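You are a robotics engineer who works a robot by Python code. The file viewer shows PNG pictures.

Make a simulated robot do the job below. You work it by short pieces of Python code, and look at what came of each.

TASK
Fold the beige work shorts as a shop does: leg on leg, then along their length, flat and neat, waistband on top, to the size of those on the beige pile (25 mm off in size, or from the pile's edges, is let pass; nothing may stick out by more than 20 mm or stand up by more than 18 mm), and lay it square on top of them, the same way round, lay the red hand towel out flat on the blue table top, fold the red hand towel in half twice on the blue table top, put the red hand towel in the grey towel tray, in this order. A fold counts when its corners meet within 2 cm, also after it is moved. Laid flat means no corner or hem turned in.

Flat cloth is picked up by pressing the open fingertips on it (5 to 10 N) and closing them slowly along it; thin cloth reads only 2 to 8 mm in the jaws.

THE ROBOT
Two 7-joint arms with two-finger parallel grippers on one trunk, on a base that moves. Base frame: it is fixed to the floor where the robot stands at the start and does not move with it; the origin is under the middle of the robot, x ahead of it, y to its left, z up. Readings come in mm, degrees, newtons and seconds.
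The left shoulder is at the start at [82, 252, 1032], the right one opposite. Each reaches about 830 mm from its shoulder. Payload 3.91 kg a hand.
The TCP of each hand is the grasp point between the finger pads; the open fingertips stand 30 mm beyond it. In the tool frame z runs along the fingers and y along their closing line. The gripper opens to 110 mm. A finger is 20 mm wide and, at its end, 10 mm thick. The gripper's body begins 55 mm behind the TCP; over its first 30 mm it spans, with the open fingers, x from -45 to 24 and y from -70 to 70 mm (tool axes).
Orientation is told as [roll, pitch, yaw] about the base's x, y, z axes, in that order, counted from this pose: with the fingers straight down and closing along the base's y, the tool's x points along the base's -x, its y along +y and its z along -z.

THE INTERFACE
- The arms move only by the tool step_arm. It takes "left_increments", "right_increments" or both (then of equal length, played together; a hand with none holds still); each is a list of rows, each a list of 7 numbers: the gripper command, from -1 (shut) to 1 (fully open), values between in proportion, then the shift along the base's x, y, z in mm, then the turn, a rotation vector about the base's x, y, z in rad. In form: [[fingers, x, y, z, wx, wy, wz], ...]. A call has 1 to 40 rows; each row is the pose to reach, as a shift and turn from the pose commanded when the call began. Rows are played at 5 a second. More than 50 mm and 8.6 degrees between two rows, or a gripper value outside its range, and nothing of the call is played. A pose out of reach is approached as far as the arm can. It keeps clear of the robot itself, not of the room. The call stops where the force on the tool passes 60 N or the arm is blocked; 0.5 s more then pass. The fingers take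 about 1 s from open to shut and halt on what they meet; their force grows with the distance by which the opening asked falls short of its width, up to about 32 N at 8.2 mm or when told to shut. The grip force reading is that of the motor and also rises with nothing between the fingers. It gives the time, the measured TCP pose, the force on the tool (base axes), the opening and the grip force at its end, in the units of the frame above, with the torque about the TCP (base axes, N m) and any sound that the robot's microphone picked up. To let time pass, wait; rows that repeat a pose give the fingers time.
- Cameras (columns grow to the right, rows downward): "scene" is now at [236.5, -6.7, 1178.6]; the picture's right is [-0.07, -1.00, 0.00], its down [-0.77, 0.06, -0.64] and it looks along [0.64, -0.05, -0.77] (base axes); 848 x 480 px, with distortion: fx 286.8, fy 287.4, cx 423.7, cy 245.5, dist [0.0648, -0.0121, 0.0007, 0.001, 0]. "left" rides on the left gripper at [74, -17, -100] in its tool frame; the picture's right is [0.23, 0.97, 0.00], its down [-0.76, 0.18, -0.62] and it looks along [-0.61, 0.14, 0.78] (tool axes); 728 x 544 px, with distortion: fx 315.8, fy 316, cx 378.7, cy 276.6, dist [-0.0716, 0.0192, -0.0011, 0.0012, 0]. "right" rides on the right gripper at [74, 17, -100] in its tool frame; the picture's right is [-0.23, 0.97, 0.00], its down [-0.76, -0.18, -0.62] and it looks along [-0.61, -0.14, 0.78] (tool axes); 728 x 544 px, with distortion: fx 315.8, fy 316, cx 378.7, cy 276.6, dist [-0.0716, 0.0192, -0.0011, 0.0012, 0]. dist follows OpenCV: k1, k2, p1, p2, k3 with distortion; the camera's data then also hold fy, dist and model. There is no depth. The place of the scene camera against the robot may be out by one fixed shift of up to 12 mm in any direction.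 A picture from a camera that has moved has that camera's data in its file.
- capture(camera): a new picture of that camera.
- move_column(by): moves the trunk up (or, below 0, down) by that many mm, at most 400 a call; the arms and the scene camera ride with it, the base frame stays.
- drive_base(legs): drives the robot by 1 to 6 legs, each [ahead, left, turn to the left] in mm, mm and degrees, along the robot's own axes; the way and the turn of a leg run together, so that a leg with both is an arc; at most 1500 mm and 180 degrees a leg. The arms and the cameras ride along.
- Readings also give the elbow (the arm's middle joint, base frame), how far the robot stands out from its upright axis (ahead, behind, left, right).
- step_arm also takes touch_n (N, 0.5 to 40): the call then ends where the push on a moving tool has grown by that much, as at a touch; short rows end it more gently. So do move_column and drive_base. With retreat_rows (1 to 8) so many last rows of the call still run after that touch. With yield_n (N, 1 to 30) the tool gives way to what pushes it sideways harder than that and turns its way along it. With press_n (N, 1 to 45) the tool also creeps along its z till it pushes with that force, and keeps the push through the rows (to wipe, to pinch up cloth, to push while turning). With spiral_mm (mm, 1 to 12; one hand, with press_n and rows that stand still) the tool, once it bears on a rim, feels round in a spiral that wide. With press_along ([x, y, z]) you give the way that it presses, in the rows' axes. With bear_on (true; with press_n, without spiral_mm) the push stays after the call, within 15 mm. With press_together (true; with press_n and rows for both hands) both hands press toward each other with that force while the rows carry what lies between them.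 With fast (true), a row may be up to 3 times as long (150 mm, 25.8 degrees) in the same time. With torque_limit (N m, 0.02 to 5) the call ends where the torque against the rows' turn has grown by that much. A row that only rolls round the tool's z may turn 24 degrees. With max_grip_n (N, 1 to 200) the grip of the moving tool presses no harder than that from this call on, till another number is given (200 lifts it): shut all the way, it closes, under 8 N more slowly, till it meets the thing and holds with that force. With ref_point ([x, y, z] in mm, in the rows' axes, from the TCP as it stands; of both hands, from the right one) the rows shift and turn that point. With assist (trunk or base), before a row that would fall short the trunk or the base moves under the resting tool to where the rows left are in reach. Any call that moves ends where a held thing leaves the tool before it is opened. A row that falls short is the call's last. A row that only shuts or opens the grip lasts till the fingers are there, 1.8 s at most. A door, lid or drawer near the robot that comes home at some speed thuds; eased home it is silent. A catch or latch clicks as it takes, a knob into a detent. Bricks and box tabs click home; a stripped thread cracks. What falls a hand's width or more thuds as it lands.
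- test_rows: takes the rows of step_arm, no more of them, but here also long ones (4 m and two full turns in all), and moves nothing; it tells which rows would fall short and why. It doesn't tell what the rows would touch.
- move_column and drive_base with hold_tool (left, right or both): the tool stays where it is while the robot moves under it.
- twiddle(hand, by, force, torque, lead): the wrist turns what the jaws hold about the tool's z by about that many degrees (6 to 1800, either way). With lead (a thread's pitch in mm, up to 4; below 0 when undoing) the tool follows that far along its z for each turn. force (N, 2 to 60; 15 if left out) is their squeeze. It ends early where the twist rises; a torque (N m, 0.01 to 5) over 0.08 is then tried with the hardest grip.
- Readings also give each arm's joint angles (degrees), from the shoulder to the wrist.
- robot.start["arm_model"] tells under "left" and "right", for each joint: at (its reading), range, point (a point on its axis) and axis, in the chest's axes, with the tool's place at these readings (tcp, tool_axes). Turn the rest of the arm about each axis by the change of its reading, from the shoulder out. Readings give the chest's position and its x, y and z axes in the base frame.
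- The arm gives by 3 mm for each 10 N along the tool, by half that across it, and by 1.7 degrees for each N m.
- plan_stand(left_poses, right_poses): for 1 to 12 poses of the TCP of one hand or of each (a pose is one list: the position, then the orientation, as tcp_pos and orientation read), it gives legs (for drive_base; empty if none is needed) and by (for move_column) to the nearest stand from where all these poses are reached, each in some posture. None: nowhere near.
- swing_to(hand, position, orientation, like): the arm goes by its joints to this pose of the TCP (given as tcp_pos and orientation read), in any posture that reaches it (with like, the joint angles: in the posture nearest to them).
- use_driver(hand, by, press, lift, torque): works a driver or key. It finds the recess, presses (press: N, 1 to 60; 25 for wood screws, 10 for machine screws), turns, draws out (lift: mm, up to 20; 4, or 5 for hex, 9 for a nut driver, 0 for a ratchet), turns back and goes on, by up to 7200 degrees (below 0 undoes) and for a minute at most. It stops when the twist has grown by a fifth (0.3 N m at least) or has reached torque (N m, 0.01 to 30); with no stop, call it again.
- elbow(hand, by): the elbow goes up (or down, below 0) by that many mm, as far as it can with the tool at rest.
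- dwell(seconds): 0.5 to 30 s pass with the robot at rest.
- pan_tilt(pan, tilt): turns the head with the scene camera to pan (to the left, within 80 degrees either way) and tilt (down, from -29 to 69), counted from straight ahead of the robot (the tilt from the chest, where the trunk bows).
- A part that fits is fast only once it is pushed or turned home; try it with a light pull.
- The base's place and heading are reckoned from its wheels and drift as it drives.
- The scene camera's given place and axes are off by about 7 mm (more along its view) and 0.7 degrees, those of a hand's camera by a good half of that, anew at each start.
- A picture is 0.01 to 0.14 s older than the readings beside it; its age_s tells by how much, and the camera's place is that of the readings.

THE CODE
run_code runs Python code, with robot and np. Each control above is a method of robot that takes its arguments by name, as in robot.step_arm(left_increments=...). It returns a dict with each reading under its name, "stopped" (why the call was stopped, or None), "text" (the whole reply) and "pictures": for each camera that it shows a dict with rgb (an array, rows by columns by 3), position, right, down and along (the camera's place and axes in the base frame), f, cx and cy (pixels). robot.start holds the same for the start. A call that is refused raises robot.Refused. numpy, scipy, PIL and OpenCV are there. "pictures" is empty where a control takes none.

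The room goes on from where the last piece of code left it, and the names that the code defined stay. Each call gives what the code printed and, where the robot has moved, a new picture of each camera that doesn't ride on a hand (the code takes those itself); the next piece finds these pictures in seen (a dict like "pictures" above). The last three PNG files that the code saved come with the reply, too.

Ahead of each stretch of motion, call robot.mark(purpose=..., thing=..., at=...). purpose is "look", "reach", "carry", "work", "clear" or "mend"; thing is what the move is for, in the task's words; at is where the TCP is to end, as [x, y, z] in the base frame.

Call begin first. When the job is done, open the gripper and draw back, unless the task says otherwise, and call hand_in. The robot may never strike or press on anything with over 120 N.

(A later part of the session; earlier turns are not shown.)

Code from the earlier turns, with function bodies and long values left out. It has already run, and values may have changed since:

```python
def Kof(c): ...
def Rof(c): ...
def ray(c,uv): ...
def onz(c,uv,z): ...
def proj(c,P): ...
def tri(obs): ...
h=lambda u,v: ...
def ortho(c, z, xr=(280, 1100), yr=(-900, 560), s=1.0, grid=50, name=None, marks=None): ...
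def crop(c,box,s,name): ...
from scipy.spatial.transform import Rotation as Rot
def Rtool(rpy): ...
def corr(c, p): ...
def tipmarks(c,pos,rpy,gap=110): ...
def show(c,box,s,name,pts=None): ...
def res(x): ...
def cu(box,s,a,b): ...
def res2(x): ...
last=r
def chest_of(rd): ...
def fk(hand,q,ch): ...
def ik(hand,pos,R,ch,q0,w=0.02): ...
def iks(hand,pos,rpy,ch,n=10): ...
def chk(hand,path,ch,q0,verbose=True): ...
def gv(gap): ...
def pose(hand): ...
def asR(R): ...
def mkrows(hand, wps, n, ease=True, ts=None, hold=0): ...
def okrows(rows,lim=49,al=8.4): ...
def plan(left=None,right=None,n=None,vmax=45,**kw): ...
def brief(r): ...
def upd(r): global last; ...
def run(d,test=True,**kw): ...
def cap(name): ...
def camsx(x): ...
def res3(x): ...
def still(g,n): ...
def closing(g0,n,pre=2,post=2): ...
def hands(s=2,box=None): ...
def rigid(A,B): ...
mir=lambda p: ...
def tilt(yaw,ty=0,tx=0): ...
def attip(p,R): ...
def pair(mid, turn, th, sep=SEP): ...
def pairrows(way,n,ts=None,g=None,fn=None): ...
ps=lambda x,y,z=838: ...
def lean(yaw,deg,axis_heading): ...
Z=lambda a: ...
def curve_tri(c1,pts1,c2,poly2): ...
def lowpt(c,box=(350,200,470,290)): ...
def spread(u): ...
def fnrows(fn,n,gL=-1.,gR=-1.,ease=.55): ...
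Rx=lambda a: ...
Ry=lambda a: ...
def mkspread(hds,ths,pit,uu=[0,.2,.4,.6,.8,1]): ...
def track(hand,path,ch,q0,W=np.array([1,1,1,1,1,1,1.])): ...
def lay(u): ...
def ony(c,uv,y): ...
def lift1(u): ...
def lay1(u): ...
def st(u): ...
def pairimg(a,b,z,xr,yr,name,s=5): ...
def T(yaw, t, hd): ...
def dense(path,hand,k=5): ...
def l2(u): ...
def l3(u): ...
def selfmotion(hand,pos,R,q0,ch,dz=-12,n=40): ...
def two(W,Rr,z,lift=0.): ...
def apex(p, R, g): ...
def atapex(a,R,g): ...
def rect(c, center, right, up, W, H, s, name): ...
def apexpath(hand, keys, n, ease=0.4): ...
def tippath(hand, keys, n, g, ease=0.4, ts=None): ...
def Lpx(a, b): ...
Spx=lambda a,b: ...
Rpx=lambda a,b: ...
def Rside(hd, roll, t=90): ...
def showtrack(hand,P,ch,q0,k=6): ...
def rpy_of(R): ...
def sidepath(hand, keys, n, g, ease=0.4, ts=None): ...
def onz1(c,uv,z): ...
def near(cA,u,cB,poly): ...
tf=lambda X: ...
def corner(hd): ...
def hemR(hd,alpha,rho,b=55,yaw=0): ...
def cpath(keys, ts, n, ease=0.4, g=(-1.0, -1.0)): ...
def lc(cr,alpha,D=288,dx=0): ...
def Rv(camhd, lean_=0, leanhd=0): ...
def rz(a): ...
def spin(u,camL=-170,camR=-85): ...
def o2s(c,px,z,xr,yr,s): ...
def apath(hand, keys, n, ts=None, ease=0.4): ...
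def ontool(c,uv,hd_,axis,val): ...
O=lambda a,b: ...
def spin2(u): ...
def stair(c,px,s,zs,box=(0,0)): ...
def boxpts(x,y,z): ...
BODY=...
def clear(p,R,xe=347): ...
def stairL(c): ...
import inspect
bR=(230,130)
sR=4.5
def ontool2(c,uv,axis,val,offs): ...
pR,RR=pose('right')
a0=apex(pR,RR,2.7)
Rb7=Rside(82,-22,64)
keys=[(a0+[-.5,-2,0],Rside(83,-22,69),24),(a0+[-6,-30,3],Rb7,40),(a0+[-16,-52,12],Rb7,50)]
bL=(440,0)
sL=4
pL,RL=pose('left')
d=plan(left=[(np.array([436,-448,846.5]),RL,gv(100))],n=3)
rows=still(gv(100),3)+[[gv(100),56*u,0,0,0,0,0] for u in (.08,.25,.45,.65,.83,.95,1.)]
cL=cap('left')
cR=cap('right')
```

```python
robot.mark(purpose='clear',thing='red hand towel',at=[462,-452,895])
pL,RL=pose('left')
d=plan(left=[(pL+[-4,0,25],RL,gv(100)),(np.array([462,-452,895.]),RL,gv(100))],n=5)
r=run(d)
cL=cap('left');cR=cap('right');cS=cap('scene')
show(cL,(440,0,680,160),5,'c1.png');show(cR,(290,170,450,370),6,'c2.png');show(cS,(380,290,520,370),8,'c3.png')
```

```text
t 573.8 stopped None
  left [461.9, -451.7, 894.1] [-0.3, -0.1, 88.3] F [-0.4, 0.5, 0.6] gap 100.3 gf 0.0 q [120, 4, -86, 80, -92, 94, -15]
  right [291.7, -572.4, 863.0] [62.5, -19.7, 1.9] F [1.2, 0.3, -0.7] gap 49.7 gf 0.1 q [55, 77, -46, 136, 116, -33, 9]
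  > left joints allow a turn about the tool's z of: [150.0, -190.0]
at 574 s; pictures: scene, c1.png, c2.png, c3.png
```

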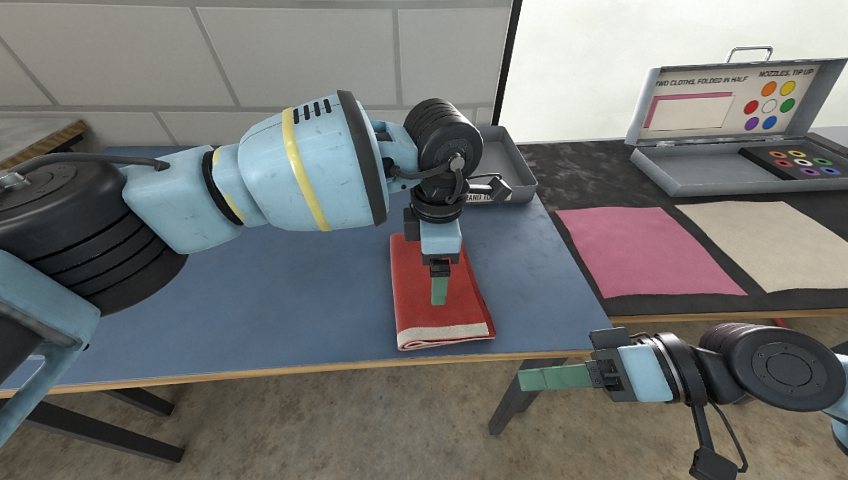

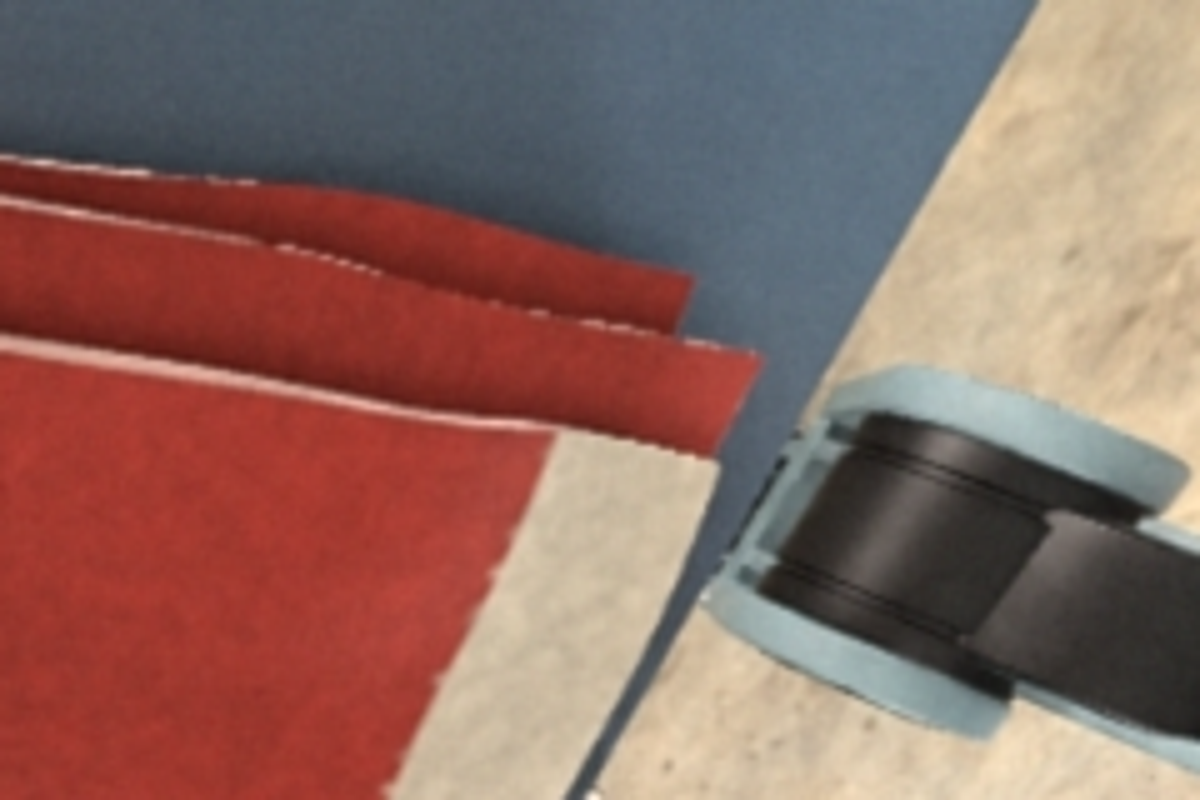

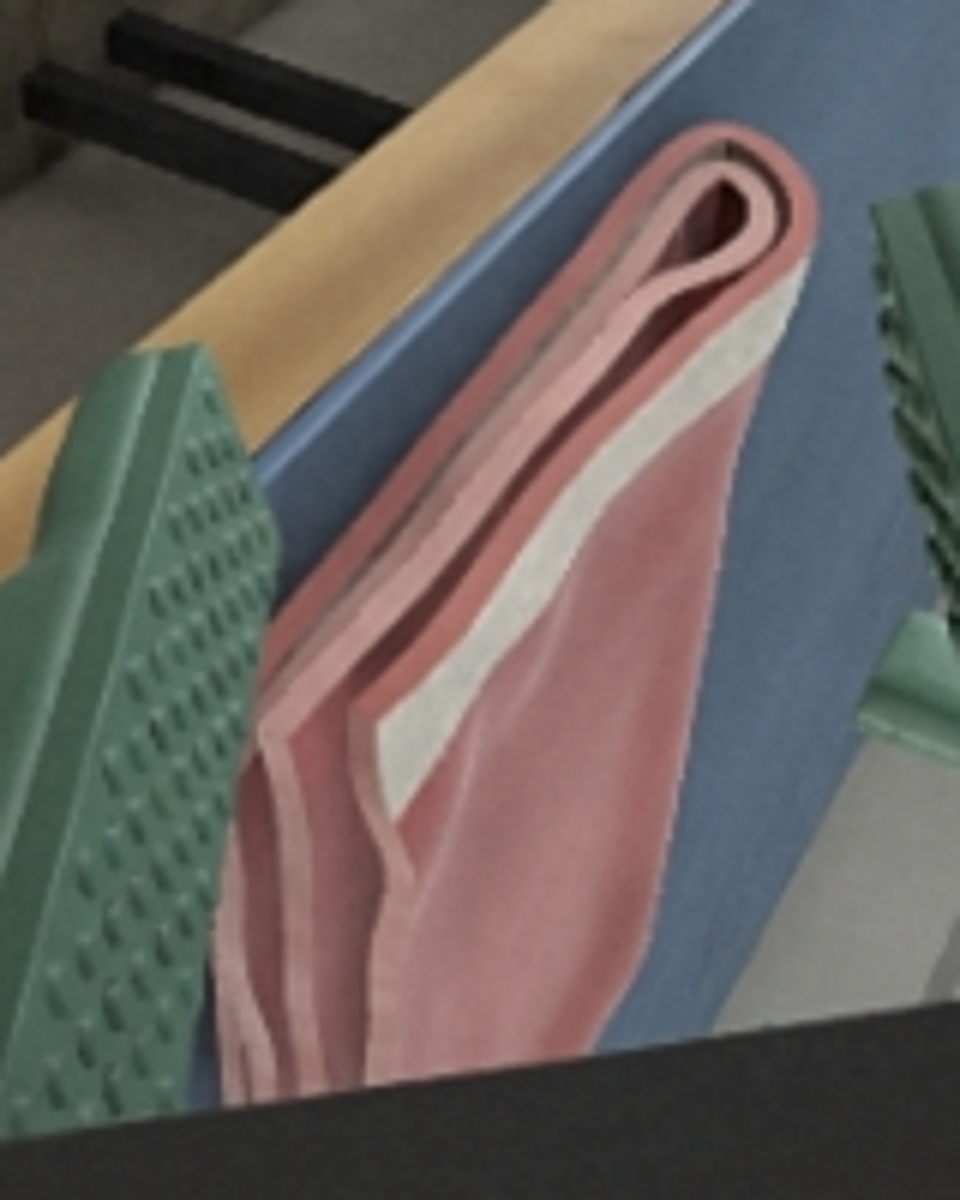

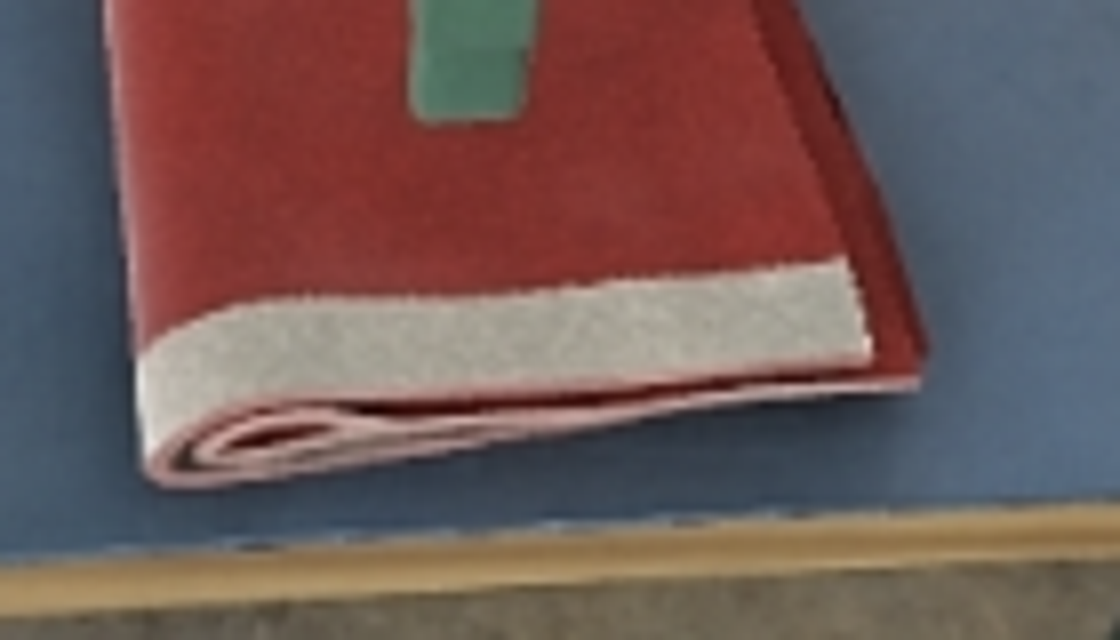

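```python
bL=(440,0);sL=5;bR=(290,170);sR=6;bS=(380,290);sS=8
for nm,a,b,c_ in [('tw',(719,463),(378,722),(872,360)),('twband',(557,432),(397,820),(847,258)),('tr',(765,356),(283,742),(920,378))]:
    print(nm,tri([(cL,cu(bL,sL,*a)),(cR,cu(bR,sR,*b))]),tri([(cL,cu(bL,sL,*a)),(cS,cu(bS,sS,*c_))]))
print('br',[onz1(cL,cu(bL,sL,695,277),z).round(1) for z in (808,811,814)])
polyW=[cu(bL,sL,*q) for q in [(719,463),(557,432),(430,418),(250,380),(0,342)]]
polyT=[cu(bL,sL,*q) for q in [(765,356),(600,325),(440,292),(280,247),(0,200)]]
polyB=[cu(bL,sL,*q) for q in [(695,277),(600,255),(450,212),(330,187),(150,175),(0,160)]]
for q in [(378,722),(397,820),(412,880),(385,1000),(378,1080)]: print('tw',near(cR,cu(bR,sR,*q),cL,polyW))
for q in [(283,742),(305,850),(310,970),(328,1090)]: print('tr',near(cR,cu(bR,sR,*q),cL,polyT))
for q in [(240,830),(243,930),(270,1030),(275,1095)]: print('br',near(cR,cu(bR,sR,*q),cL,polyB))
ortho(cL,818,(340,650),(-570,-340),3.4,20,'c3.png');show(cR,(305,260,385,365),11,'c2.png')
```

```text
tw (array([ 375.4, -522.1,  822.3]), [1.5, 1.5]) (array([ 373.4, -523.4,  817. ]), [0.1, 0.1])
twband (array([ 393.7, -520.9,  825.1]), [1.5, 1.5]) (array([ 392.6, -522.5,  821. ]), [0.4, 0.4])
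tr (array([ 372.8, -531.8,  815.6]), [0.9, 0.9]) (array([ 371.4, -532.9,  812.2]), [0.1, 0.1])
br [array([ 379.8, -537.3,  808. ]), array([ 381.3, -537.1,  811. ]), array([ 382.9, -536.9,  814. ])]
tw (array([ 375.4, -522.1,  822.3]), 1.5)
tw (array([ 388.4, -522.8,  827.1]), 0.1)
tw (array([ 400.8, -521.6,  829.1]), 0.0)
tw (array([ 435.2, -518.8,  825. ]), 0.1)
tw (array([ 449.5, -520.1,  826.8]), 2.7)
tr (array([ 372.8, -531.8,  815.6]), 0.9)
tr (array([ 390.5, -531.2,  819. ]), 0.0)
tr (array([ 417.9, -530.1,  819.1]), 0.0)
tr (array([ 449.4, -528.2,  821.3]), 0.1)
br (array([ 384.1, -536.9,  813.4]), 0.0)
br (array([ 405. , -536.5,  813.2]), 0.1)
br (array([ 430.4, -533.9,  815.2]), 0.0)
br (array([ 450.8, -531.5,  814.6]), 0.6)
at 574 s; pictures: c3.png, c2.png
```

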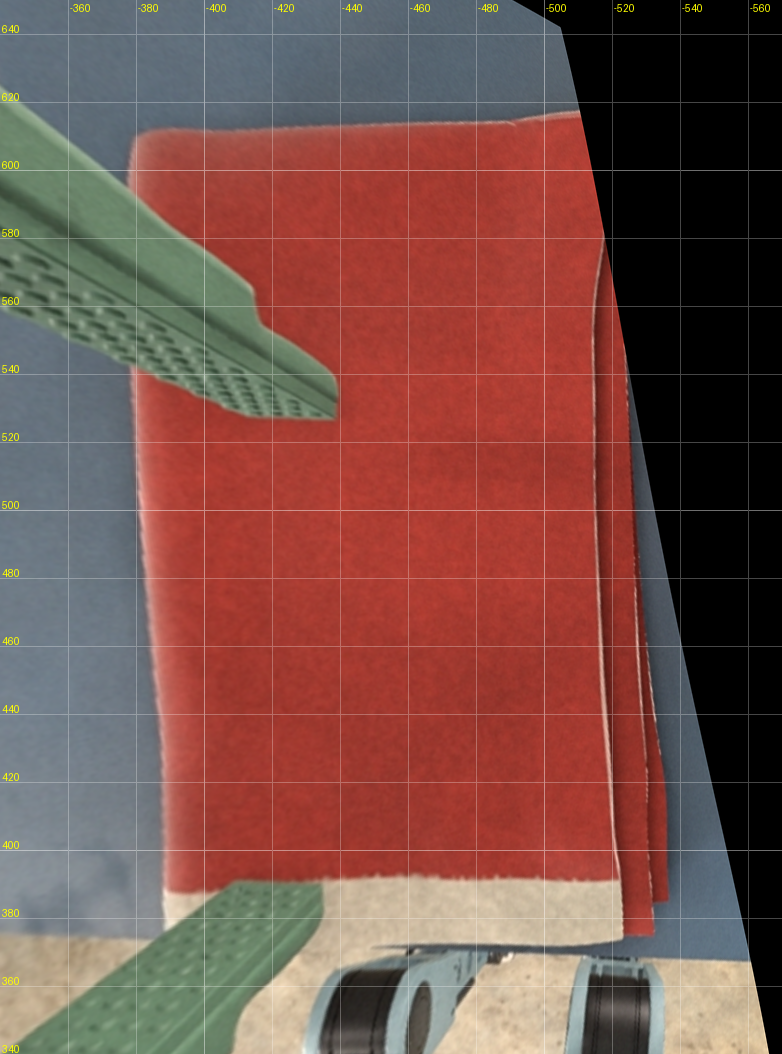

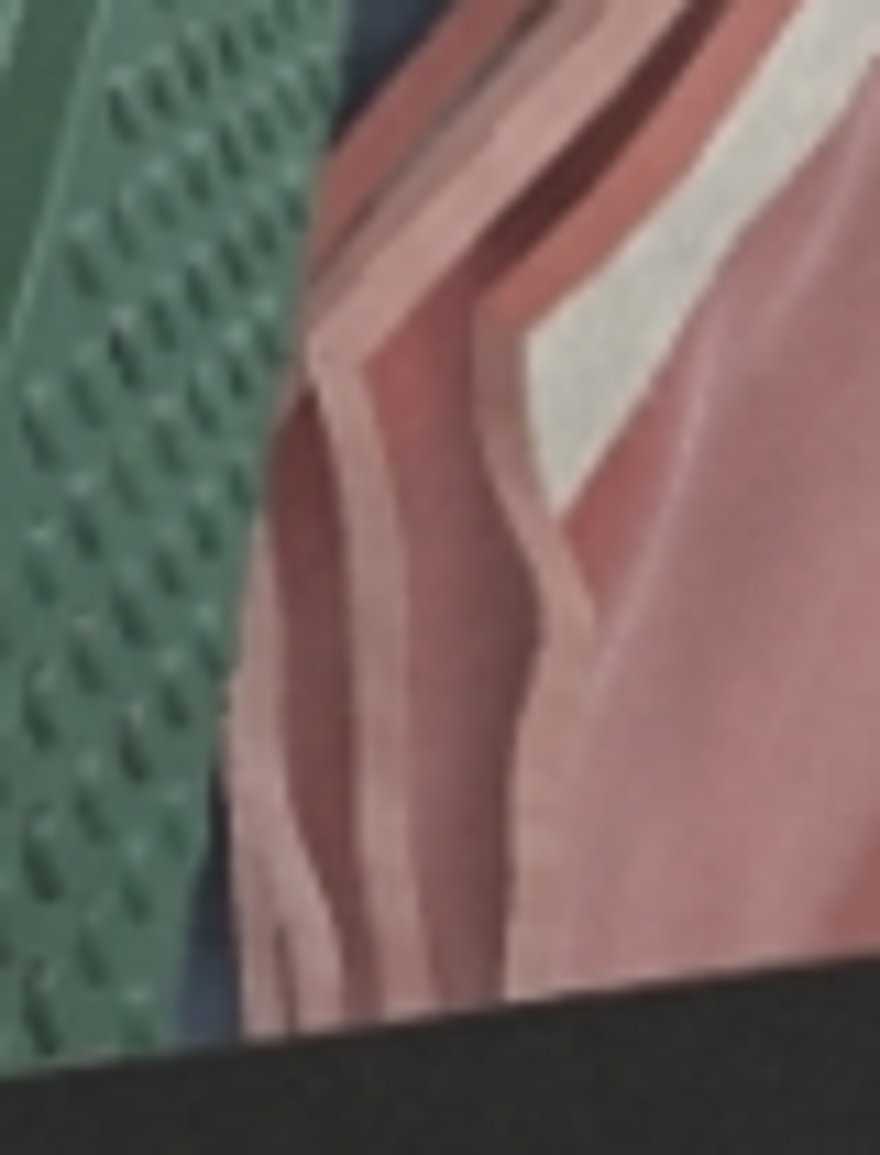

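```python
pR,RR=pose('right')
tgt=pR+[0,6,-2]
print(clear(tgt,RR),apex(tgt,RR,92))
robot.mark(purpose='look',thing='red hand towel',at=list(map(float,tgt)))
r=run(plan(right=[(tgt,RR,gv(92))],n=3))
cL=cap('left');cR=cap('right')
show(cR,(290,170,450,370),6,'c1.png');show(cR,(295,260,385,365),11,'c2.png')
```

```text
34.4 [ 309.9 -560.4  809.5]
t 574.9 stopped None
  left [462.0, -451.9, 893.9] [-0.2, -0.1, 88.3] F [-0.4, 0.7, 0.5] gap 100.3 gf 0.1 q [120, 4, -86, 80, -92, 94, -15]
  right [292.1, -566.2, 861.7] [62.5, -19.7, 2.0] F [0.9, 0.1, -0.8] gap 92.3 gf 0.0 q [56, 76, -47, 136, 113, -33, 12]
  > right joints allow a turn about the tool's z of: [170.0, -190.0]
at 575 s; pictures: scene, c1.png, c2.png
```

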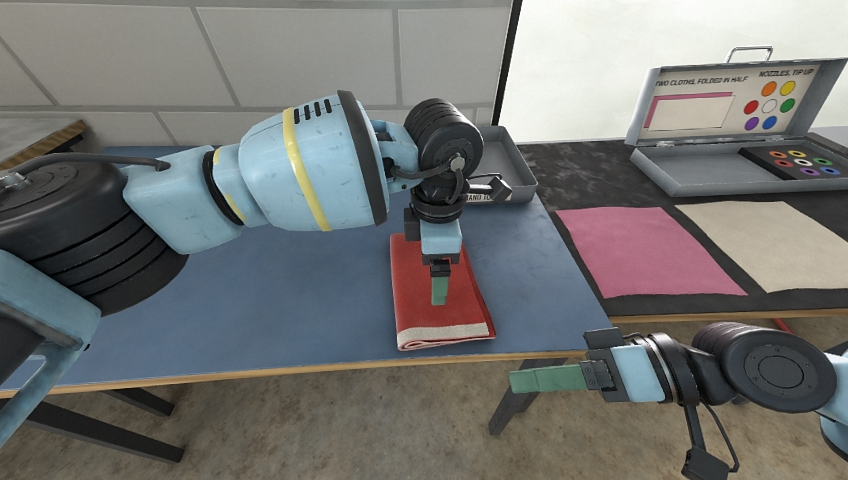

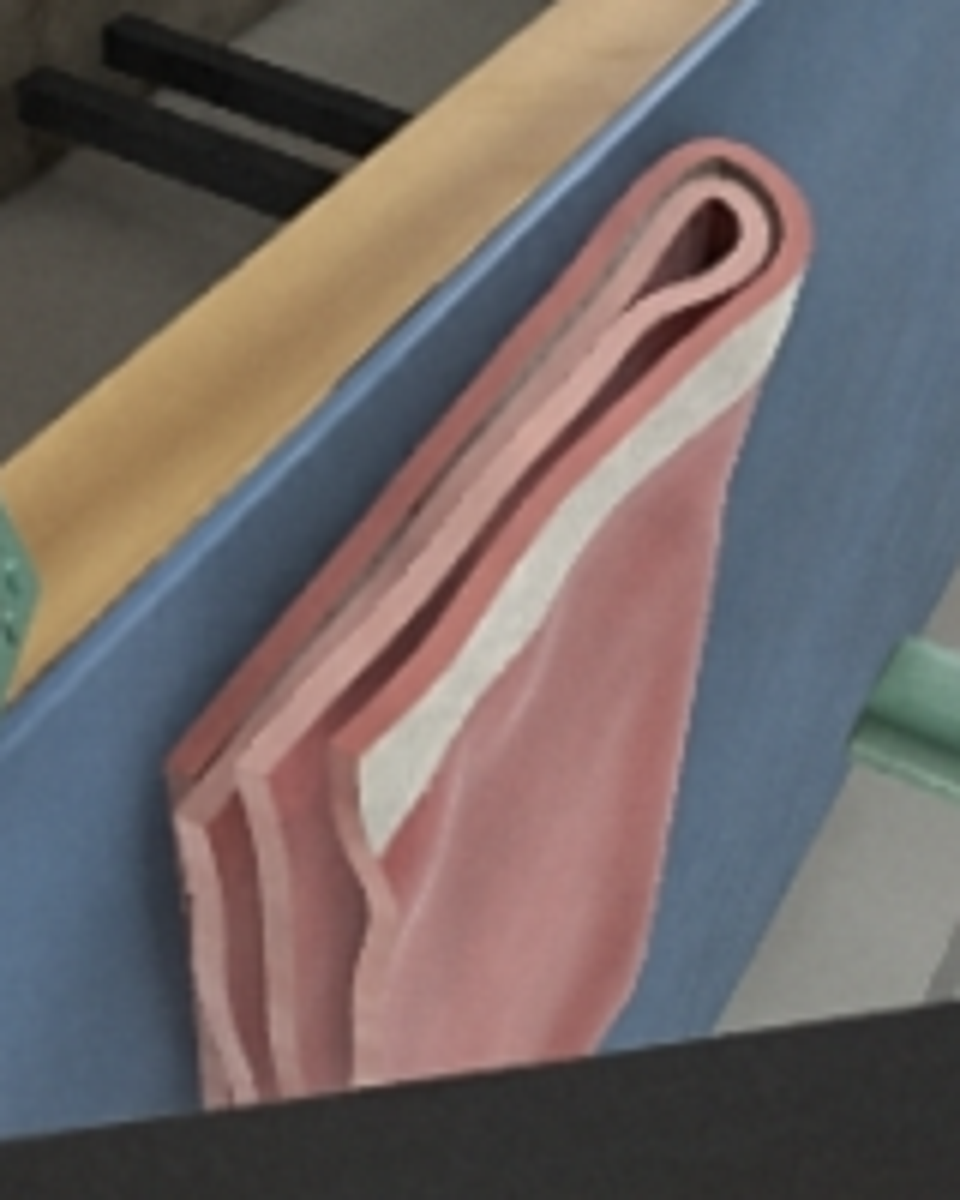

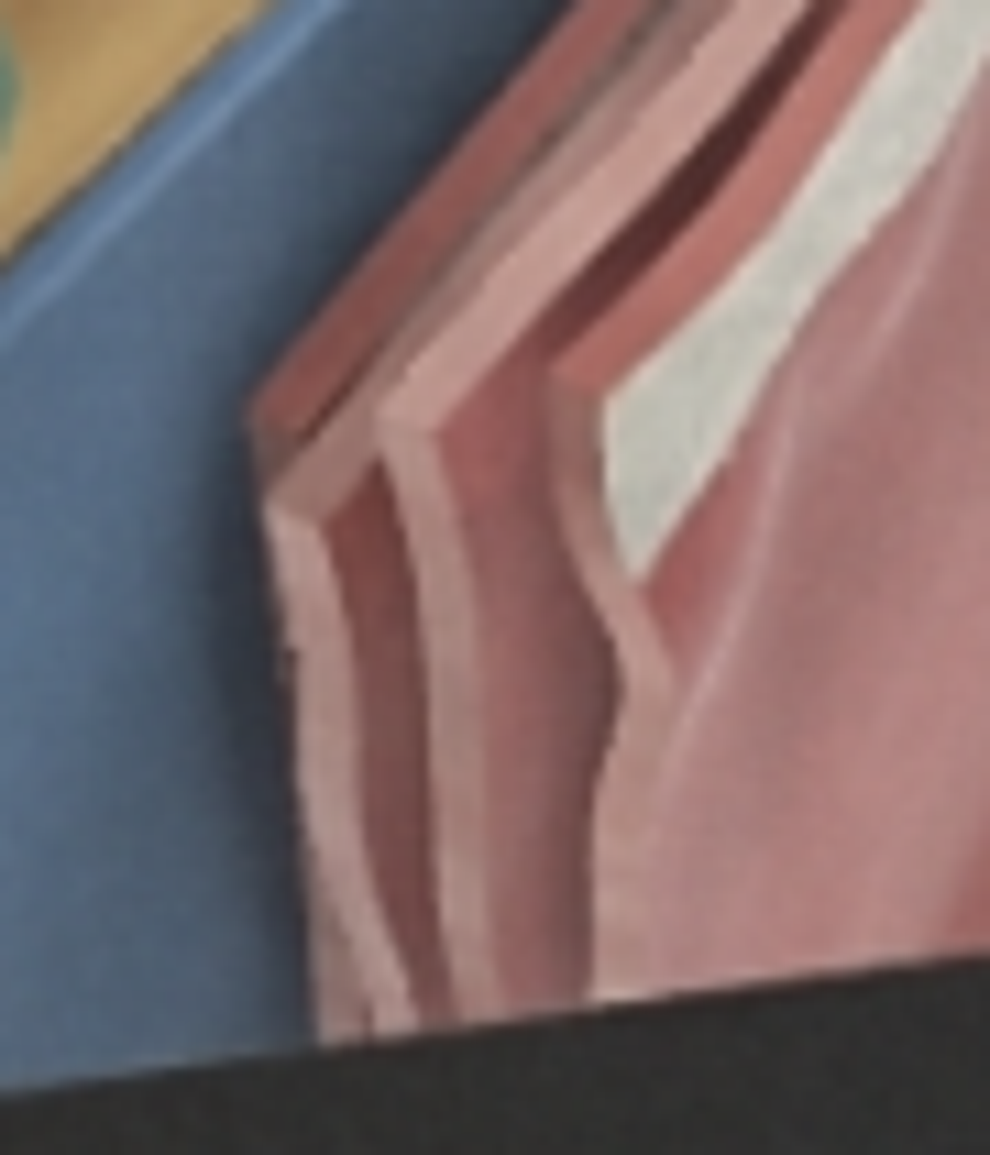

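```python
bR=(295,260);sR=11
C={}
for nm,a,b in [('tw',(719,463),(604,398)),('tr',(765,356),(438,432)),('br',(695,277),(322,520))]:
    C[nm],e=tri([(cL,cu(bL,sL,*a)),(cR,cu(bR,sR,*b))]);print(nm,C[nm],e, onz1(cR,cu(bR,sR,*b),C[nm][2]))
for dz in (4,5,6):
    zb=C['br'][2]-dz
    brb=onz1(cR,cu(bR,sR,268,497),C['br'][2]-4); bwb=onz1(cR,cu(bR,sR,250,405),zb-4)
    print(dz,'bw-br',(bwb-brb).round(1))
    C['bw']=C['br']+(bwb-brb)
    ks=list(C); print([(a,b,round(float(np.linalg.norm((C[a]-C[b])[:2])),1),round(float(np.linalg.norm(C[a]-C[b])),1)) for i,a in enumerate(ks) for b in ks[i+1:]])
print(cR['position'])
```

```text
tw [ 375.4 -522.2  822.2] [1.5, 1.5] [ 375.8 -520.1  822.2]
tr [ 372.8 -531.6  816. ] [1.3, 1.3] [ 372.9 -530.   816. ]
br [ 380.2 -536.3  810.3] [1.3, 1.3] [ 380.2 -534.8  810.3]
4 bw-br [-2.4  4.1 -4. ]
[('tw', 'tr', 9.8, 11.6), ('tw', 'br', 14.8, 19.0), ('tw', 'bw', 10.2, 18.9), ('tr', 'br', 8.8, 10.4), ('tr', 'bw', 5.0, 10.9), ('br', 'bw', 4.8, 6.2)]
5 bw-br [-0.5  5.4 -5. ]
[('tw', 'tr', 9.8, 11.6), ('tw', 'br', 14.8, 19.0), ('tw', 'bw', 9.7, 19.4), ('tr', 'br', 8.8, 10.4), ('tr', 'bw', 7.0, 12.8), ('br', 'bw', 5.4, 7.4)]
6 bw-br [ 1.4  6.7 -6. ]
[('tw', 'tr', 9.8, 11.6), ('tw', 'br', 14.8, 19.0), ('tw', 'bw', 9.6, 20.3), ('tr', 'br', 8.8, 10.4), ('tr', 'bw', 9.1, 14.8), ('br', 'bw', 6.9, 9.1)]
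[ 205.7 -647.2  891.3]
at 575 s; pictures: none, as the robot has not moved
```

```python
print(BODY.shape,BODY.min(0),BODY.max(0))
cS=cap('scene');show(cS,(400,110,560,220),7,'c1.png')
```

```text
(400, 3) [ -45.  -70. -300.] [ 95.  70. -55.]
at 575 s; pictures: c1.png
```

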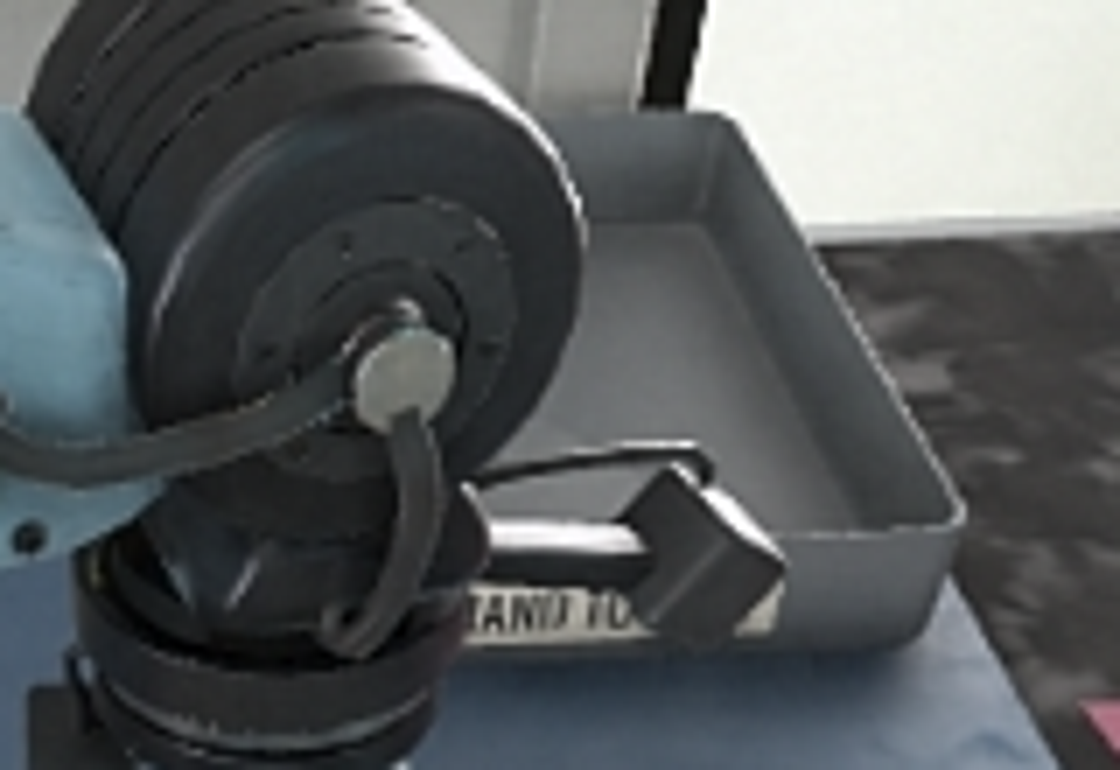

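```python
def Rn(beta,tx,ty,yaw=0):
    # flat jaws (fingers toward heading beta), pad normal leaned by (tx,ty) deg toward +x,+y of the packet's frame
    th=np.radians([tx,ty]); rv=np.array([-th[1],th[0],0])
    return Rot.from_euler('z',yaw,degrees=True).as_matrix()@Rot.from_rotvec(rv).as_matrix()@Rside(beta,0,90)
def desc(R):
    z=R[:,2]; return 'hd %.0f tilt %.0f n %s'%(np.degrees(np.arctan2(z[1],z[0])),np.degrees(np.arccos(-z[2])),R[:,1].round(2))
def tr_rows(hand,P,n=None):
    p0,R0=pose(hand); return [[0.5]+list(map(float,p-p0))+list(map(float,Rot.from_matrix(R@R0.T).as_rotvec())) for p,R in P]
q0=last['right_joint angles']
for beta in (10,25,40):
  for y in (-465,-430):
    Ri=Rn(beta,27,12);Rg=Rn(beta,35,30)
    P=[pose('right'),(atapex([300,y-45,775],Rn((beta+70)/2,18,25),95),Rn((beta+70)/2,18,25)),(atapex([315,y-10,768],Ri,95),Ri),(atapex([343,y,768],Ri,95),Ri),(atapex([344,y,813],Rg,10),Rg)]
    print(beta,y,desc(Ri),desc(Rg))
    print(robot.test_rows(right_increments=tr_rows('right',P[1:]))['text'][:400])
    showtrack('right',P,chest_of(last),q0)
```

```text
10 -465 hd 8 tilt 61 n [0.5 0.2 0.9] hd 0 tilt 52 n [0.6 0.5 0.7]
right hand would fall short: row 1, 2, 3, 4 (row 1: joint 4 at its end (1 is at the shoulder); short by 43.0 mm and 34.0 degrees; another posture of the arm reaches the last pose; with assist the robot looks for a place from which the rows are in reach)
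[ 292.1 -566.2  861.7] [-0.9 -0.  -0.3] [ 31.  60. -15. 136. 101. -51.  20.] 0 [  39. -937.  899.]
[ 293.6 -506.2  830.7] [-0.7  0.7 -0.1] [ 15.  23. -22. 144.  24. -55.  76.] 36 [ -46. -770.  766.]
[ 310.3 -469.2  823.7] [-0.2  1.  -0.1] [ -2. -15. -36. 144. -33. -56.  81.] 0 [-135. -543.  795.]
[ 338.3 -459.2  823.7] [-0.2  1.  -0.1] [  5. -17. -35. 140. -33. -59.  82.] 0 [-100. -535.  782.]
[ 323.2 -462.7  835.1] [-0.3  0.9 -0.4] [ 10. -20. -41. 141. -45. -77.  69.] 0 [ -74. -519.  779.]
10 -430 hd 8 tilt 61 n [0.5 0.2 0.9] hd 0 tilt 52 n [0.6 0.5 0.7]
right hand would fall short: row 1, 2, 3, 4 (row 1: joint 4 at its end (1 is at the shoulder); short by 68.0 mm and 36.0 degrees; another posture of the arm reaches the last pose; with assist the robot looks for a place from which the rows are in reach)
[ 292.1 -566.2  861.7] [-0.9 -0.  -0.3] [ 31.  60. -15. 136. 101. -51.  20.] 0 [  39. -937.  899.]
[ 293.6 -471.2  830.7] [-0.7  0.7 -0.1] [ 17.  14. -29. 144.  11. -61.  77.] 31 [ -43. -718.  750.]
[ 310.3 -434.2  823.7] [-0.2  1.  -0.1] [  2. -14. -43. 139. -42. -58.  90.] 0 [-120. -548.  785.]
[ 338.3 -424.2  823.7] [-0.2  1.  -0.1] [  8. -16. -41. 135. -40. -61.  90.] 0 [ -87. -538.  775.]
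[ 323.2 -427.7  835.1] [-0.3  0.9 -0.4] [ 12. -20. -46. 136. -50. -79.  75.] 0 [ -62. -518.  776.]
25 -465 hd 25 tilt 60 n [0.5 0.2 0.9] hd 19 tilt 46 n [0.6 0.5 0.7]
right hand would fall short: row 1, 2, 3, 4 (row 1: joint 4 at its end (1 is at the shoulder); short by 36.0 mm and 27.0 degrees; the last pose is in reach with the trunk moved by 50.0 mm; with assist the robot looks for a place from which the rows are in reach)
[ 292.1 -566.2  861.7] [-0.9 -0.  -0.3] [ 31.  60. -15. 136. 101. -51.  20.] 0 [  39. -937.  899.]
[ 296.4 -509.   831.1] [-0.7  0.7 -0.1] [ 22.  32. -22. 144.  37. -57.  80.] 25 [  -7. -820.  785.]
[ 312.8 -476.6  824.1] [-0.4  0.9  0. ] [ 12.   4. -32. 144. -10. -64.  91.] 18 [ -69. -656.  749.]
[ 340.8 -466.6  824.1] [-0.4  0.9  0. ] [ 18.   2. -31. 143.  -7. -70.  90.] 0 [ -39. -644.  743.]
[ 326.3 -469.6  837.3] [-0.5  0.9 -0.2] [ 29.  -3. -37. 144. -16. -98.  81.] 6 [  24. -617.  740.]
25 -430 hd 25 tilt 60 n [0.5 0.2 0.9] hd 19 tilt 46 n [0.6 0.5 0.7]
right hand would fall short: row 1, 2, 3, 4 (row 1: joint 4 at its end (1 is at the shoulder); short by 57.0 mm and 28.0 degrees; another posture of the arm reaches the last pose; with assist the robot looks for a place from which the rows are in reach)
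[ 292.1 -566.2  861.7] [-0.9 -0.  -0.3] [ 31.  60. -15. 136. 101. -51.  20.] 0 [  39. -937.  899.]
[ 296.4 -474.   831.1] [-0.7  0.7 -0.1] [ 24.  24. -28. 144.  27. -63.  82.] 23 [   2. -774.  761.]
[ 312.8 -441.6  824.1] [-0.4  0.9  0. ] [ 14.   1. -38. 144. -16. -68.  93.] 2 [ -61. -637.  747.]
[ 340.8 -431.6  824.1] [-0.4  0.9  0. ] [ 19.  -1. -37. 140. -13. -70.  93.] 0 [ -30. -626.  742.]
[ 326.3 -434.6  837.3] [-0.5  0.9 -0.2] [ 29.  -6. -42. 141. -21. -97.  83.] 0 [  23. -595.  743.]
40 -465 hd 42 tilt 62 n [0.5 0.2 0.9] hd 40 tilt 44 n [0.6 0.5 0.7]
right hand would fall short: row 1, 2, 4 (row 1: joint 4 at its end (1 is at the shoulder); short by 24.0 mm and 17.0 degrees; the last pose is in reach with the trunk moved by 50.0 mm; with assist the robot looks for a place from which the rows are in reach)
[ 292.1 -566.2  861.7] [-0.9 -0.  -0.3] [ 31.  60. -15. 136. 101. -51.  20.] 0 [  39. -937.  899.]
[ 299.5 -511.4  831.2] [-0.8  0.6  0. ] [ 26.  38. -22. 144.  48. -57.  81.] 12 [  15. -849.  802.]
[ 316.8 -483.2  823.5] [-0.6  0.8  0.1] [ 22.  22. -26. 144.  21. -61.  96.] 11 [ -12. -764.  759.]
[ 344.8 -473.2  823.5] [-0.6  0.8  0.1] [ 27.  19. -28. 142.  20. -65.  97.] 0 [  15. -749.  752.]
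[ 330.7 -476.   838.1] [-0.6  0.8 -0. ] [ 42.  17. -34. 144.  20. -97. 100.] 4 [ 100. -734.  759.]
40 -430 hd 42 tilt 62 n [0.5 0.2 0.9] hd 40 tilt 44 n [0.6 0.5 0.7]
right hand would fall short: row 1, 2 (row 1: joint 4 at its end (1 is at the shoulder); short by 38.0 mm and 18.0 degrees; another posture of the arm reaches the last pose; with assist the robot looks for a place from which the rows are in reach)
[ 292.1 -566.2  861.7] [-0.9 -0.  -0.3] [ 31.  60. -15. 136. 101. -51.  20.] 0 [  39. -937.  899.]
[ 299.5 -476.4  831.2] [-0.8  0.6  0. ] [ 29.  30. -27. 144.  39. -63.  83.] 11 [  27. -806.  776.]
[ 316.8 -448.2  823.5] [-0.6  0.8  0.1] [ 23.  15. -32. 144.  13. -66.  96.] 2 [ -11. -721.  746.]
[ 344.8 -438.2  823.5] [-0.6  0.8  0.1] [ 28.  12. -32. 140.  14. -68.  96.] 0 [  18. -708.  743.]
[ 330.7 -441.   838.1] [-0.6  0.8 -0. ] [ 41.   8. -38. 142.  12. -99.  97.] 0 [  92. -683.  748.]
at 575 s; pictures: scene
```

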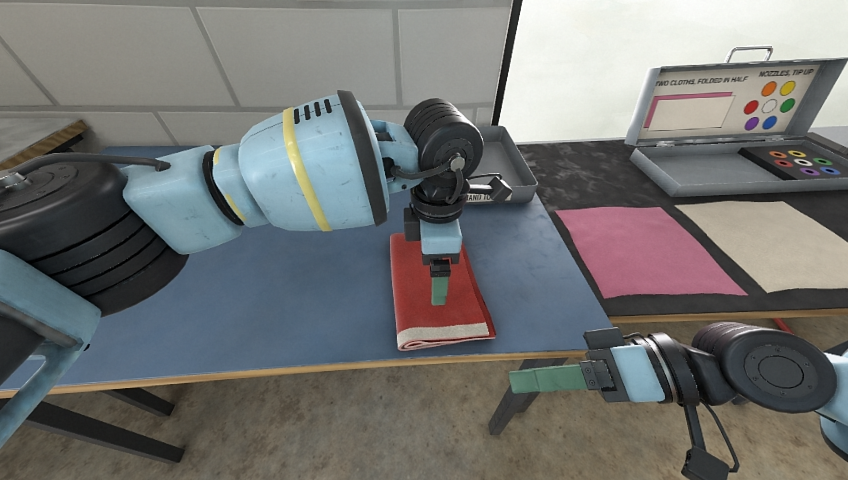

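```python
s=robot.start
print(s['chest position'],s['chest axes'],s['trunk travel left (down, up)'])
ch=chest_of(last)
print(np.round(fk('right',np.array(last['right_joint angles']),ch)[2]).tolist())
print(np.round(fk('left',np.array(last['left_joint angles']),ch)[2]).tolist())
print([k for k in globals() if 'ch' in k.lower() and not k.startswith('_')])
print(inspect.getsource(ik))
```

```text
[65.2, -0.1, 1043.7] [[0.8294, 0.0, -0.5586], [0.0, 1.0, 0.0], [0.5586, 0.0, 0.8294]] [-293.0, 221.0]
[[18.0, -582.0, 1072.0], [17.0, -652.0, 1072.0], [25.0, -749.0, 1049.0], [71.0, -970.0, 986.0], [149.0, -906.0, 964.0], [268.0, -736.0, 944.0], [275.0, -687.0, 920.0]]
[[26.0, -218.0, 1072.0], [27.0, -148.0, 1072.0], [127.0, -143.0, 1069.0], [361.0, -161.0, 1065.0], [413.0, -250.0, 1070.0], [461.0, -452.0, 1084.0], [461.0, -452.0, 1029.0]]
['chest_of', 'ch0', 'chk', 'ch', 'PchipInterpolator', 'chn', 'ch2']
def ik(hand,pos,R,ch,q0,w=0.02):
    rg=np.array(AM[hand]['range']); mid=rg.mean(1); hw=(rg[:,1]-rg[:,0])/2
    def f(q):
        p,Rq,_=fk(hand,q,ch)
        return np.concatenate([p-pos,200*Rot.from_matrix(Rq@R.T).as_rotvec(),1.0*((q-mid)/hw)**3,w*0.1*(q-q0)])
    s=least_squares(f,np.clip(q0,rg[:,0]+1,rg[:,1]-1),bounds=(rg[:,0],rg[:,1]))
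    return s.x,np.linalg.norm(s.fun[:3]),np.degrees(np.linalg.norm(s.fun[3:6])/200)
at 575 s; pictures: none, as the robot has not moved
```

```python
for k in ('ch0','chk','chn','ch2'):
    try: print(k,globals()[k][0],globals()[k][1][:,0])
    except Exception as e: print(k,e)
def chest_at(bx,by,bh,z):
    dz=z-1082.6; pit=31.6-0.0617*dz-0.00002*dz*dz; xr=54.6-0.27*dz-0.0001*dz*dz
    Rz=Rot.from_euler('z',bh,degrees=True).as_matrix()
    return np.array([bx,by,0])+Rz@np.array([xr,0,z]),Rz@Rot.from_euler('y',pit,degrees=True).as_matrix()
chA=chest_at(-49.8,-400.5,-.9,1215)
for beta in (10,25):
    y=-465
    Ri=Rn(beta,27,12);Rg=Rn(beta,35,30)
    P=[pose('right'),(atapex([295,y-55,785],Rn((beta+70)/2,18,25),95),Rn((beta+70)/2,18,25)),(atapex([310,y-10,768],Ri,95),Ri),(atapex([343,y,768],Ri,95),Ri),(atapex([344,y,813],Rg,10),Rg),(atapex([420,y,950],Rn(beta,40,0),10),Rn(beta,40,0)),(atapex([480,y-30,1050],Rn(beta,45,0),10),Rn(beta,45,0))]
    print(beta)
    showtrack('right',P,chA,q0)
pL,RL=pose('left')
showtrack('left',[(pL,RL),(np.array([492,-455,845.]),RL),(np.array([435,-455,845.]),RL)],chA,last['left_joint angles'])
chB=chest_at(170,-450,-.9,1215)
for beta in (10,25):
    showtrack('right',[(atapex([700,-545,1050],Rn(beta,45,0),10),Rn(beta,45,0)),(atapex([960,-605,1030],Rn(beta,45,0),10),Rn(beta,45,0)),(atapex([860,-605,930],Rn(beta,50,0),10),Rn(beta,50,0)),(atapex([785,-605,825],Rn(beta,58,0),10),Rn(beta,58,0))],chB,[60,20,-40,110,20,-90,80])
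```

```text
ch0 [  65.2   -0.1 1043.7] [ 0.8  0.  -0.6]
chk 'function' object is not subscriptable
chn [ 260.3  -81.3 1169.8] [ 0.9 -0.  -0.4]
ch2 [ -49.6 -399.3 1126.9] [ 0.9 -0.  -0.4]
10
[ 292.1 -566.2  861.7] [-0.9 -0.  -0.3] [ 22.  47. -24. 114.  98. -54.  -2.] 0 [   1. -887.  969.]
[ 288.6 -516.2  840.7] [-0.7  0.7 -0.1] [ -3.  11. -14. 130.  28. -46.  54.] 0 [-135. -707.  899.]
[ 305.3 -469.2  823.7] [-0.2  1.  -0.1] [-12. -23. -17. 121. -16. -29.  68.] 0 [-167. -513.  943.]
[ 338.3 -459.2  823.7] [-0.2  1.  -0.1] [ -5. -23. -17. 116. -20. -32.  73.] 0 [-134. -513.  927.]
[ 323.2 -462.7  835.1] [-0.3  0.9 -0.4] [ -4. -23. -23. 120. -37. -48.  70.] 0 [-130. -510.  926.]
[ 400.6 -470.2  972.8] [-0.1  1.   0.1] [ 23. -23. -20. 128. -19. -83.  88.] 0 [  13. -514.  905.]
[ 462.6 -500.2 1074.4] [-0.1  1.   0.1] [  51.  -23.   -9.  121.  -14. -106.   88.] 0 [ 155. -522.  953.]
25
[ 292.1 -566.2  861.7] [-0.9 -0.  -0.3] [ 22.  47. -24. 114.  98. -54.  -2.] 0 [   1. -887.  969.]
[ 291.4 -519.   841.1] [-0.7  0.7 -0.1] [  3.  20. -16. 128.  38. -47.  57.] 0 [-102. -760.  902.]
[ 307.8 -476.6  824.1] [-0.4  0.9  0. ] [ -5.  -7. -16. 124.   8. -41.  65.] 0 [-145. -600.  903.]
[ 340.8 -466.6  824.1] [-0.4  0.9  0. ] [  1.  -9. -16. 119.   7. -43.  66.] 0 [-111. -591.  892.]
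[ 326.3 -469.6  837.3] [-0.5  0.9 -0.2] [  4. -12. -21. 125. -11. -64.  64.] 0 [ -97. -570.  893.]
[ 402.4 -477.7  971.3] [-0.3  0.9  0.3] [ 25. -23.  -8. 129.   4. -86.  78.] 0 [  22. -520.  903.]
[ 464.3 -507.7 1072.8] [-0.3  0.9  0.3] [  52.  -21.   -0.  121.    6. -107.   86.] 0 [ 161. -539.  950.]
[ 462.  -451.9  893.9] [-0. -1. -0.] [104.  -1. -98.  64. -95.  79. -25.] 0 [ 316. -187. 1148.]
[ 492. -455.  845.] [-0. -1. -0.] [ 98.  -7. -99.  46. -96.  75. -35.] 0 [ 303. -226. 1119.]
[ 435. -455.  845.] [-0. -1. -0.] [  99.   -0. -101.   67.  -99.   75.  -21.] 0 [ 310. -186. 1121.]
[ 682.6 -550.2 1074.4] [-0.1  1.   0.1] [  73.   21.  -43.  121.   27. -100.  142.] 0 [ 456. -809. 1018.]
[ 942.6 -610.2 1054.4] [-0.1  1.   0.1] [ 94.   8. -40.  46.  36. -61. 108.] 0 [ 523. -735. 1121.]
[ 844.8 -610.2  955.8] [-0.1  1.   0.1] [ 74.  19. -42.  77.  32. -69. 121.] 0 [ 466. -793. 1024.]
[ 773.6 -610.2  852.7] [-0.1  1.   0.1] [ 62.  22. -44.  84.  30. -69. 125.] 0 [ 417. -810.  976.]
[ 684.3 -557.7 1072.8] [-0.3  0.9  0.3] [ 66.  26. -35. 121.  39. -86. 134.] 0 [ 428. -837. 1001.]
[ 944.3 -617.7 1052.8] [-0.3  0.9  0.3] [ 94.   9. -32.  40.  54. -58.  88.] 0 [ 522. -745. 1122.]
[ 846.4 -617.7  954. ] [-0.3  0.9  0.3] [ 71.  20. -34.  74.  49. -63. 104.] 0 [ 455. -804. 1014.]
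[ 774.8 -617.7  850.7] [-0.2  0.9  0.4] [ 59.  23. -35.  81.  48. -61. 108.] 0 [ 402. -821.  967.]
at 575 s; pictures: none, as the robot has not moved
```

```python
for zc in (1180,1210):
  chA=chest_at(-49.8,-400.5,-.9,zc)
  for beta in (12,):
    y=-535
    Ri=Rn(beta,27,12);Rg=Rn(beta,35,30)
    P=[pose('right'),(atapex([280,y-45,790],Rn((beta+70)/2,18,25),95),Rn((beta+70)/2,18,25)),(atapex([305,y-10,772],Ri,95),Ri),(atapex([342,y,768],Ri,95),Ri),(atapex([343,y,813],Rg,10),Rg),(atapex([430,y,930],Rn(beta,40,0),10),Rn(beta,40,0)),(atapex([520,y-30,1050],Rn(beta,42,0),10),Rn(beta,42,0))]
    print(zc,beta)
    showtrack('right',P,chA,q0)
  showtrack('left',[(pL,RL),(np.array([492,-455,845.]),RL),(np.array([435,-528,845.]),RL)],chA,last['left_joint angles'])
# self-collision test: same poses relative to the present chest
c0,A0=chest_of(last);c1,A1=chest_at(-49.8,-400.5,-.9,1200)
Pq=[(c0+A0@A1.T@(p-c1),A0@A1.T@R) for p,R in P]
print(robot.test_rows(right_increments=tr_rows('right',Pq))['text'][:500])
```

```text
1180 12
[ 292.1 -566.2  861.7] [-0.9 -0.  -0.3] [ 24.  51. -23. 121.  99. -52.   4.] 0 [  10. -904.  951.]
[ 274.  -576.6  845.8] [-0.7  0.7 -0.1] [ -5.  25.  -6. 139.  38. -46.  60.] 0 [-140. -788.  895.]
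[ 300.5 -540.2  827.8] [-0.2  1.  -0.1] [-10. -12. -12. 135.  -2. -41.  66.] 0 [-170. -573.  891.]
[ 337.5 -530.2  823.8] [-0.2  1.  -0.1] [ -3. -14. -12. 130.  -4. -43.  68.] 0 [-132. -566.  874.]
[ 322.5 -533.6  835.4] [-0.3  0.9 -0.3] [ -1. -15. -18. 134. -21. -60.  62.] 0 [-121. -554.  873.]
[ 410.7 -541.2  952.7] [-0.2  1.   0.1] [ 29. -23.  -5. 135.  -7. -90.  77.] 0 [  44. -521.  869.]
[ 501.5 -571.2 1073.4] [-0.2  1.   0.1] [  63.  -19.    4.  119.   -5. -109.   81.] 0 [ 208. -551.  938.]
[ 462.  -451.9  893.9] [-0. -1. -0.] [110.   1. -99.  70. -92.  80. -21.] 0 [ 331. -178. 1138.]
[ 492. -455.  845.] [-0. -1. -0.] [ 105.   -4. -100.   55.  -93.   77.  -30.] 0 [ 322. -208. 1108.]
[ 435. -528.  845.] [-0. -1. -0.] [ 104.  -13. -101.   56.  -95.   77.  -20.] 0 [ 310. -255. 1105.]
1210 12
[ 292.1 -566.2  861.7] [-0.9 -0.  -0.3] [ 22.  47. -24. 115.  98. -53.  -1.] 0 [   2. -889.  967.]
[ 274.  -576.6  845.8] [-0.7  0.7 -0.1] [ -6.  23.  -7. 133.  41. -43.  54.] 0 [-147. -776.  920.]
[ 300.5 -540.2  827.8] [-0.2  1.  -0.1] [-11. -15.  -9. 129.   3. -36.  60.] 0 [-172. -561.  920.]
[ 337.5 -530.2  823.8] [-0.2  1.  -0.1] [ -4. -16.  -9. 123.   0. -38.  62.] 0 [-135. -554.  905.]
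[ 322.5 -533.6  835.4] [-0.3  0.9 -0.3] [ -3. -19. -13. 129. -18. -53.  57.] 0 [-130. -537.  910.]
[ 410.7 -541.2  952.7] [-0.2  1.   0.1] [ 25. -23.  -4. 131.  -5. -84.  75.] 0 [  21. -522.  897.]
[ 501.5 -571.2 1073.4] [-0.2  1.   0.1] [  57.  -19.    4.  118.   -4. -103.   80.] 0 [ 183. -552.  954.]
[ 462.  -451.9  893.9] [-0. -1. -0.] [104.  -0. -98.  65. -95.  79. -24.] 0 [ 318. -186. 1146.]
[ 492. -455.  845.] [-0. -1. -0.] [ 99.  -7. -99.  48. -96.  75. -34.] 0 [ 306. -223. 1118.]
[ 435. -528.  845.] [-0. -1. -0.] [  98.  -15. -100.   49.  -97.   76.  -25.] 0 [ 291. -267. 1115.]
every row is in reach
at 575 s; pictures: scene
```

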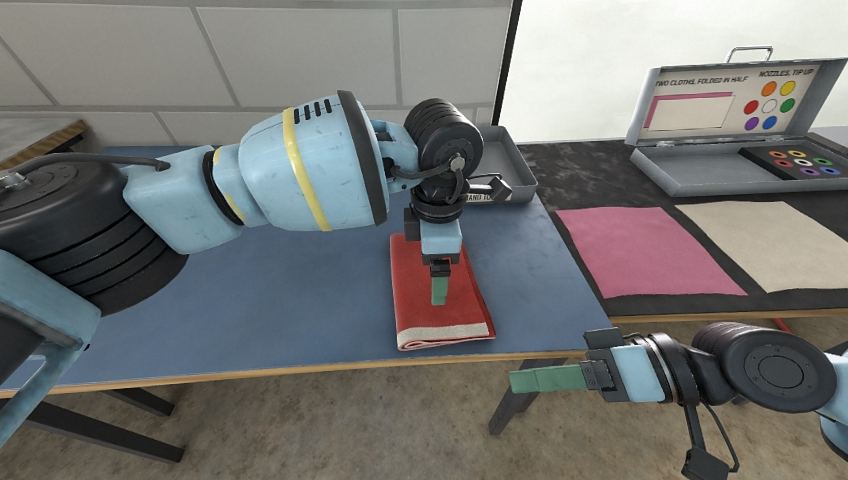

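```python
robot.mark(purpose='reach',thing='red hand towel',at=[292,-566,862])
r=upd(robot.move_column(by=120,hold_tool='right'))
print(r['chest position'],r['chest axes'],r['right_elbow'])
cL=cap('left');cR=cap('right');cS=cap('scene')
show(cL,(0,0,728,544),1.6,'c1.png');show(cS,(330,110,600,400),4,'c2.png')
```

```text
t 577.4 stopped None
  left [461.7, -451.7, 1012.4] [-0.2, -0.1, 88.3] F [-0.6, 0.4, 0.8] gap 100.3 gf 0.0 q [108, 2, -87, 71, -93, 92, -21]
  right [291.5, -566.5, 860.0] [62.7, -19.7, 1.8] F [0.9, 0.0, -0.8] gap 92.3 gf 0.1 q [40, 63, -56, 116, 118, -33, -11]
[-28.0, -398.4, 1206.0] [[0.9415, -0.0187, -0.3365], [0.0199, 0.9998, 0.0], [0.3365, -0.0067, 0.9417]] [56.1, -937.8, 1042.0]
at 577 s; pictures: scene, c1.png, c2.png
```

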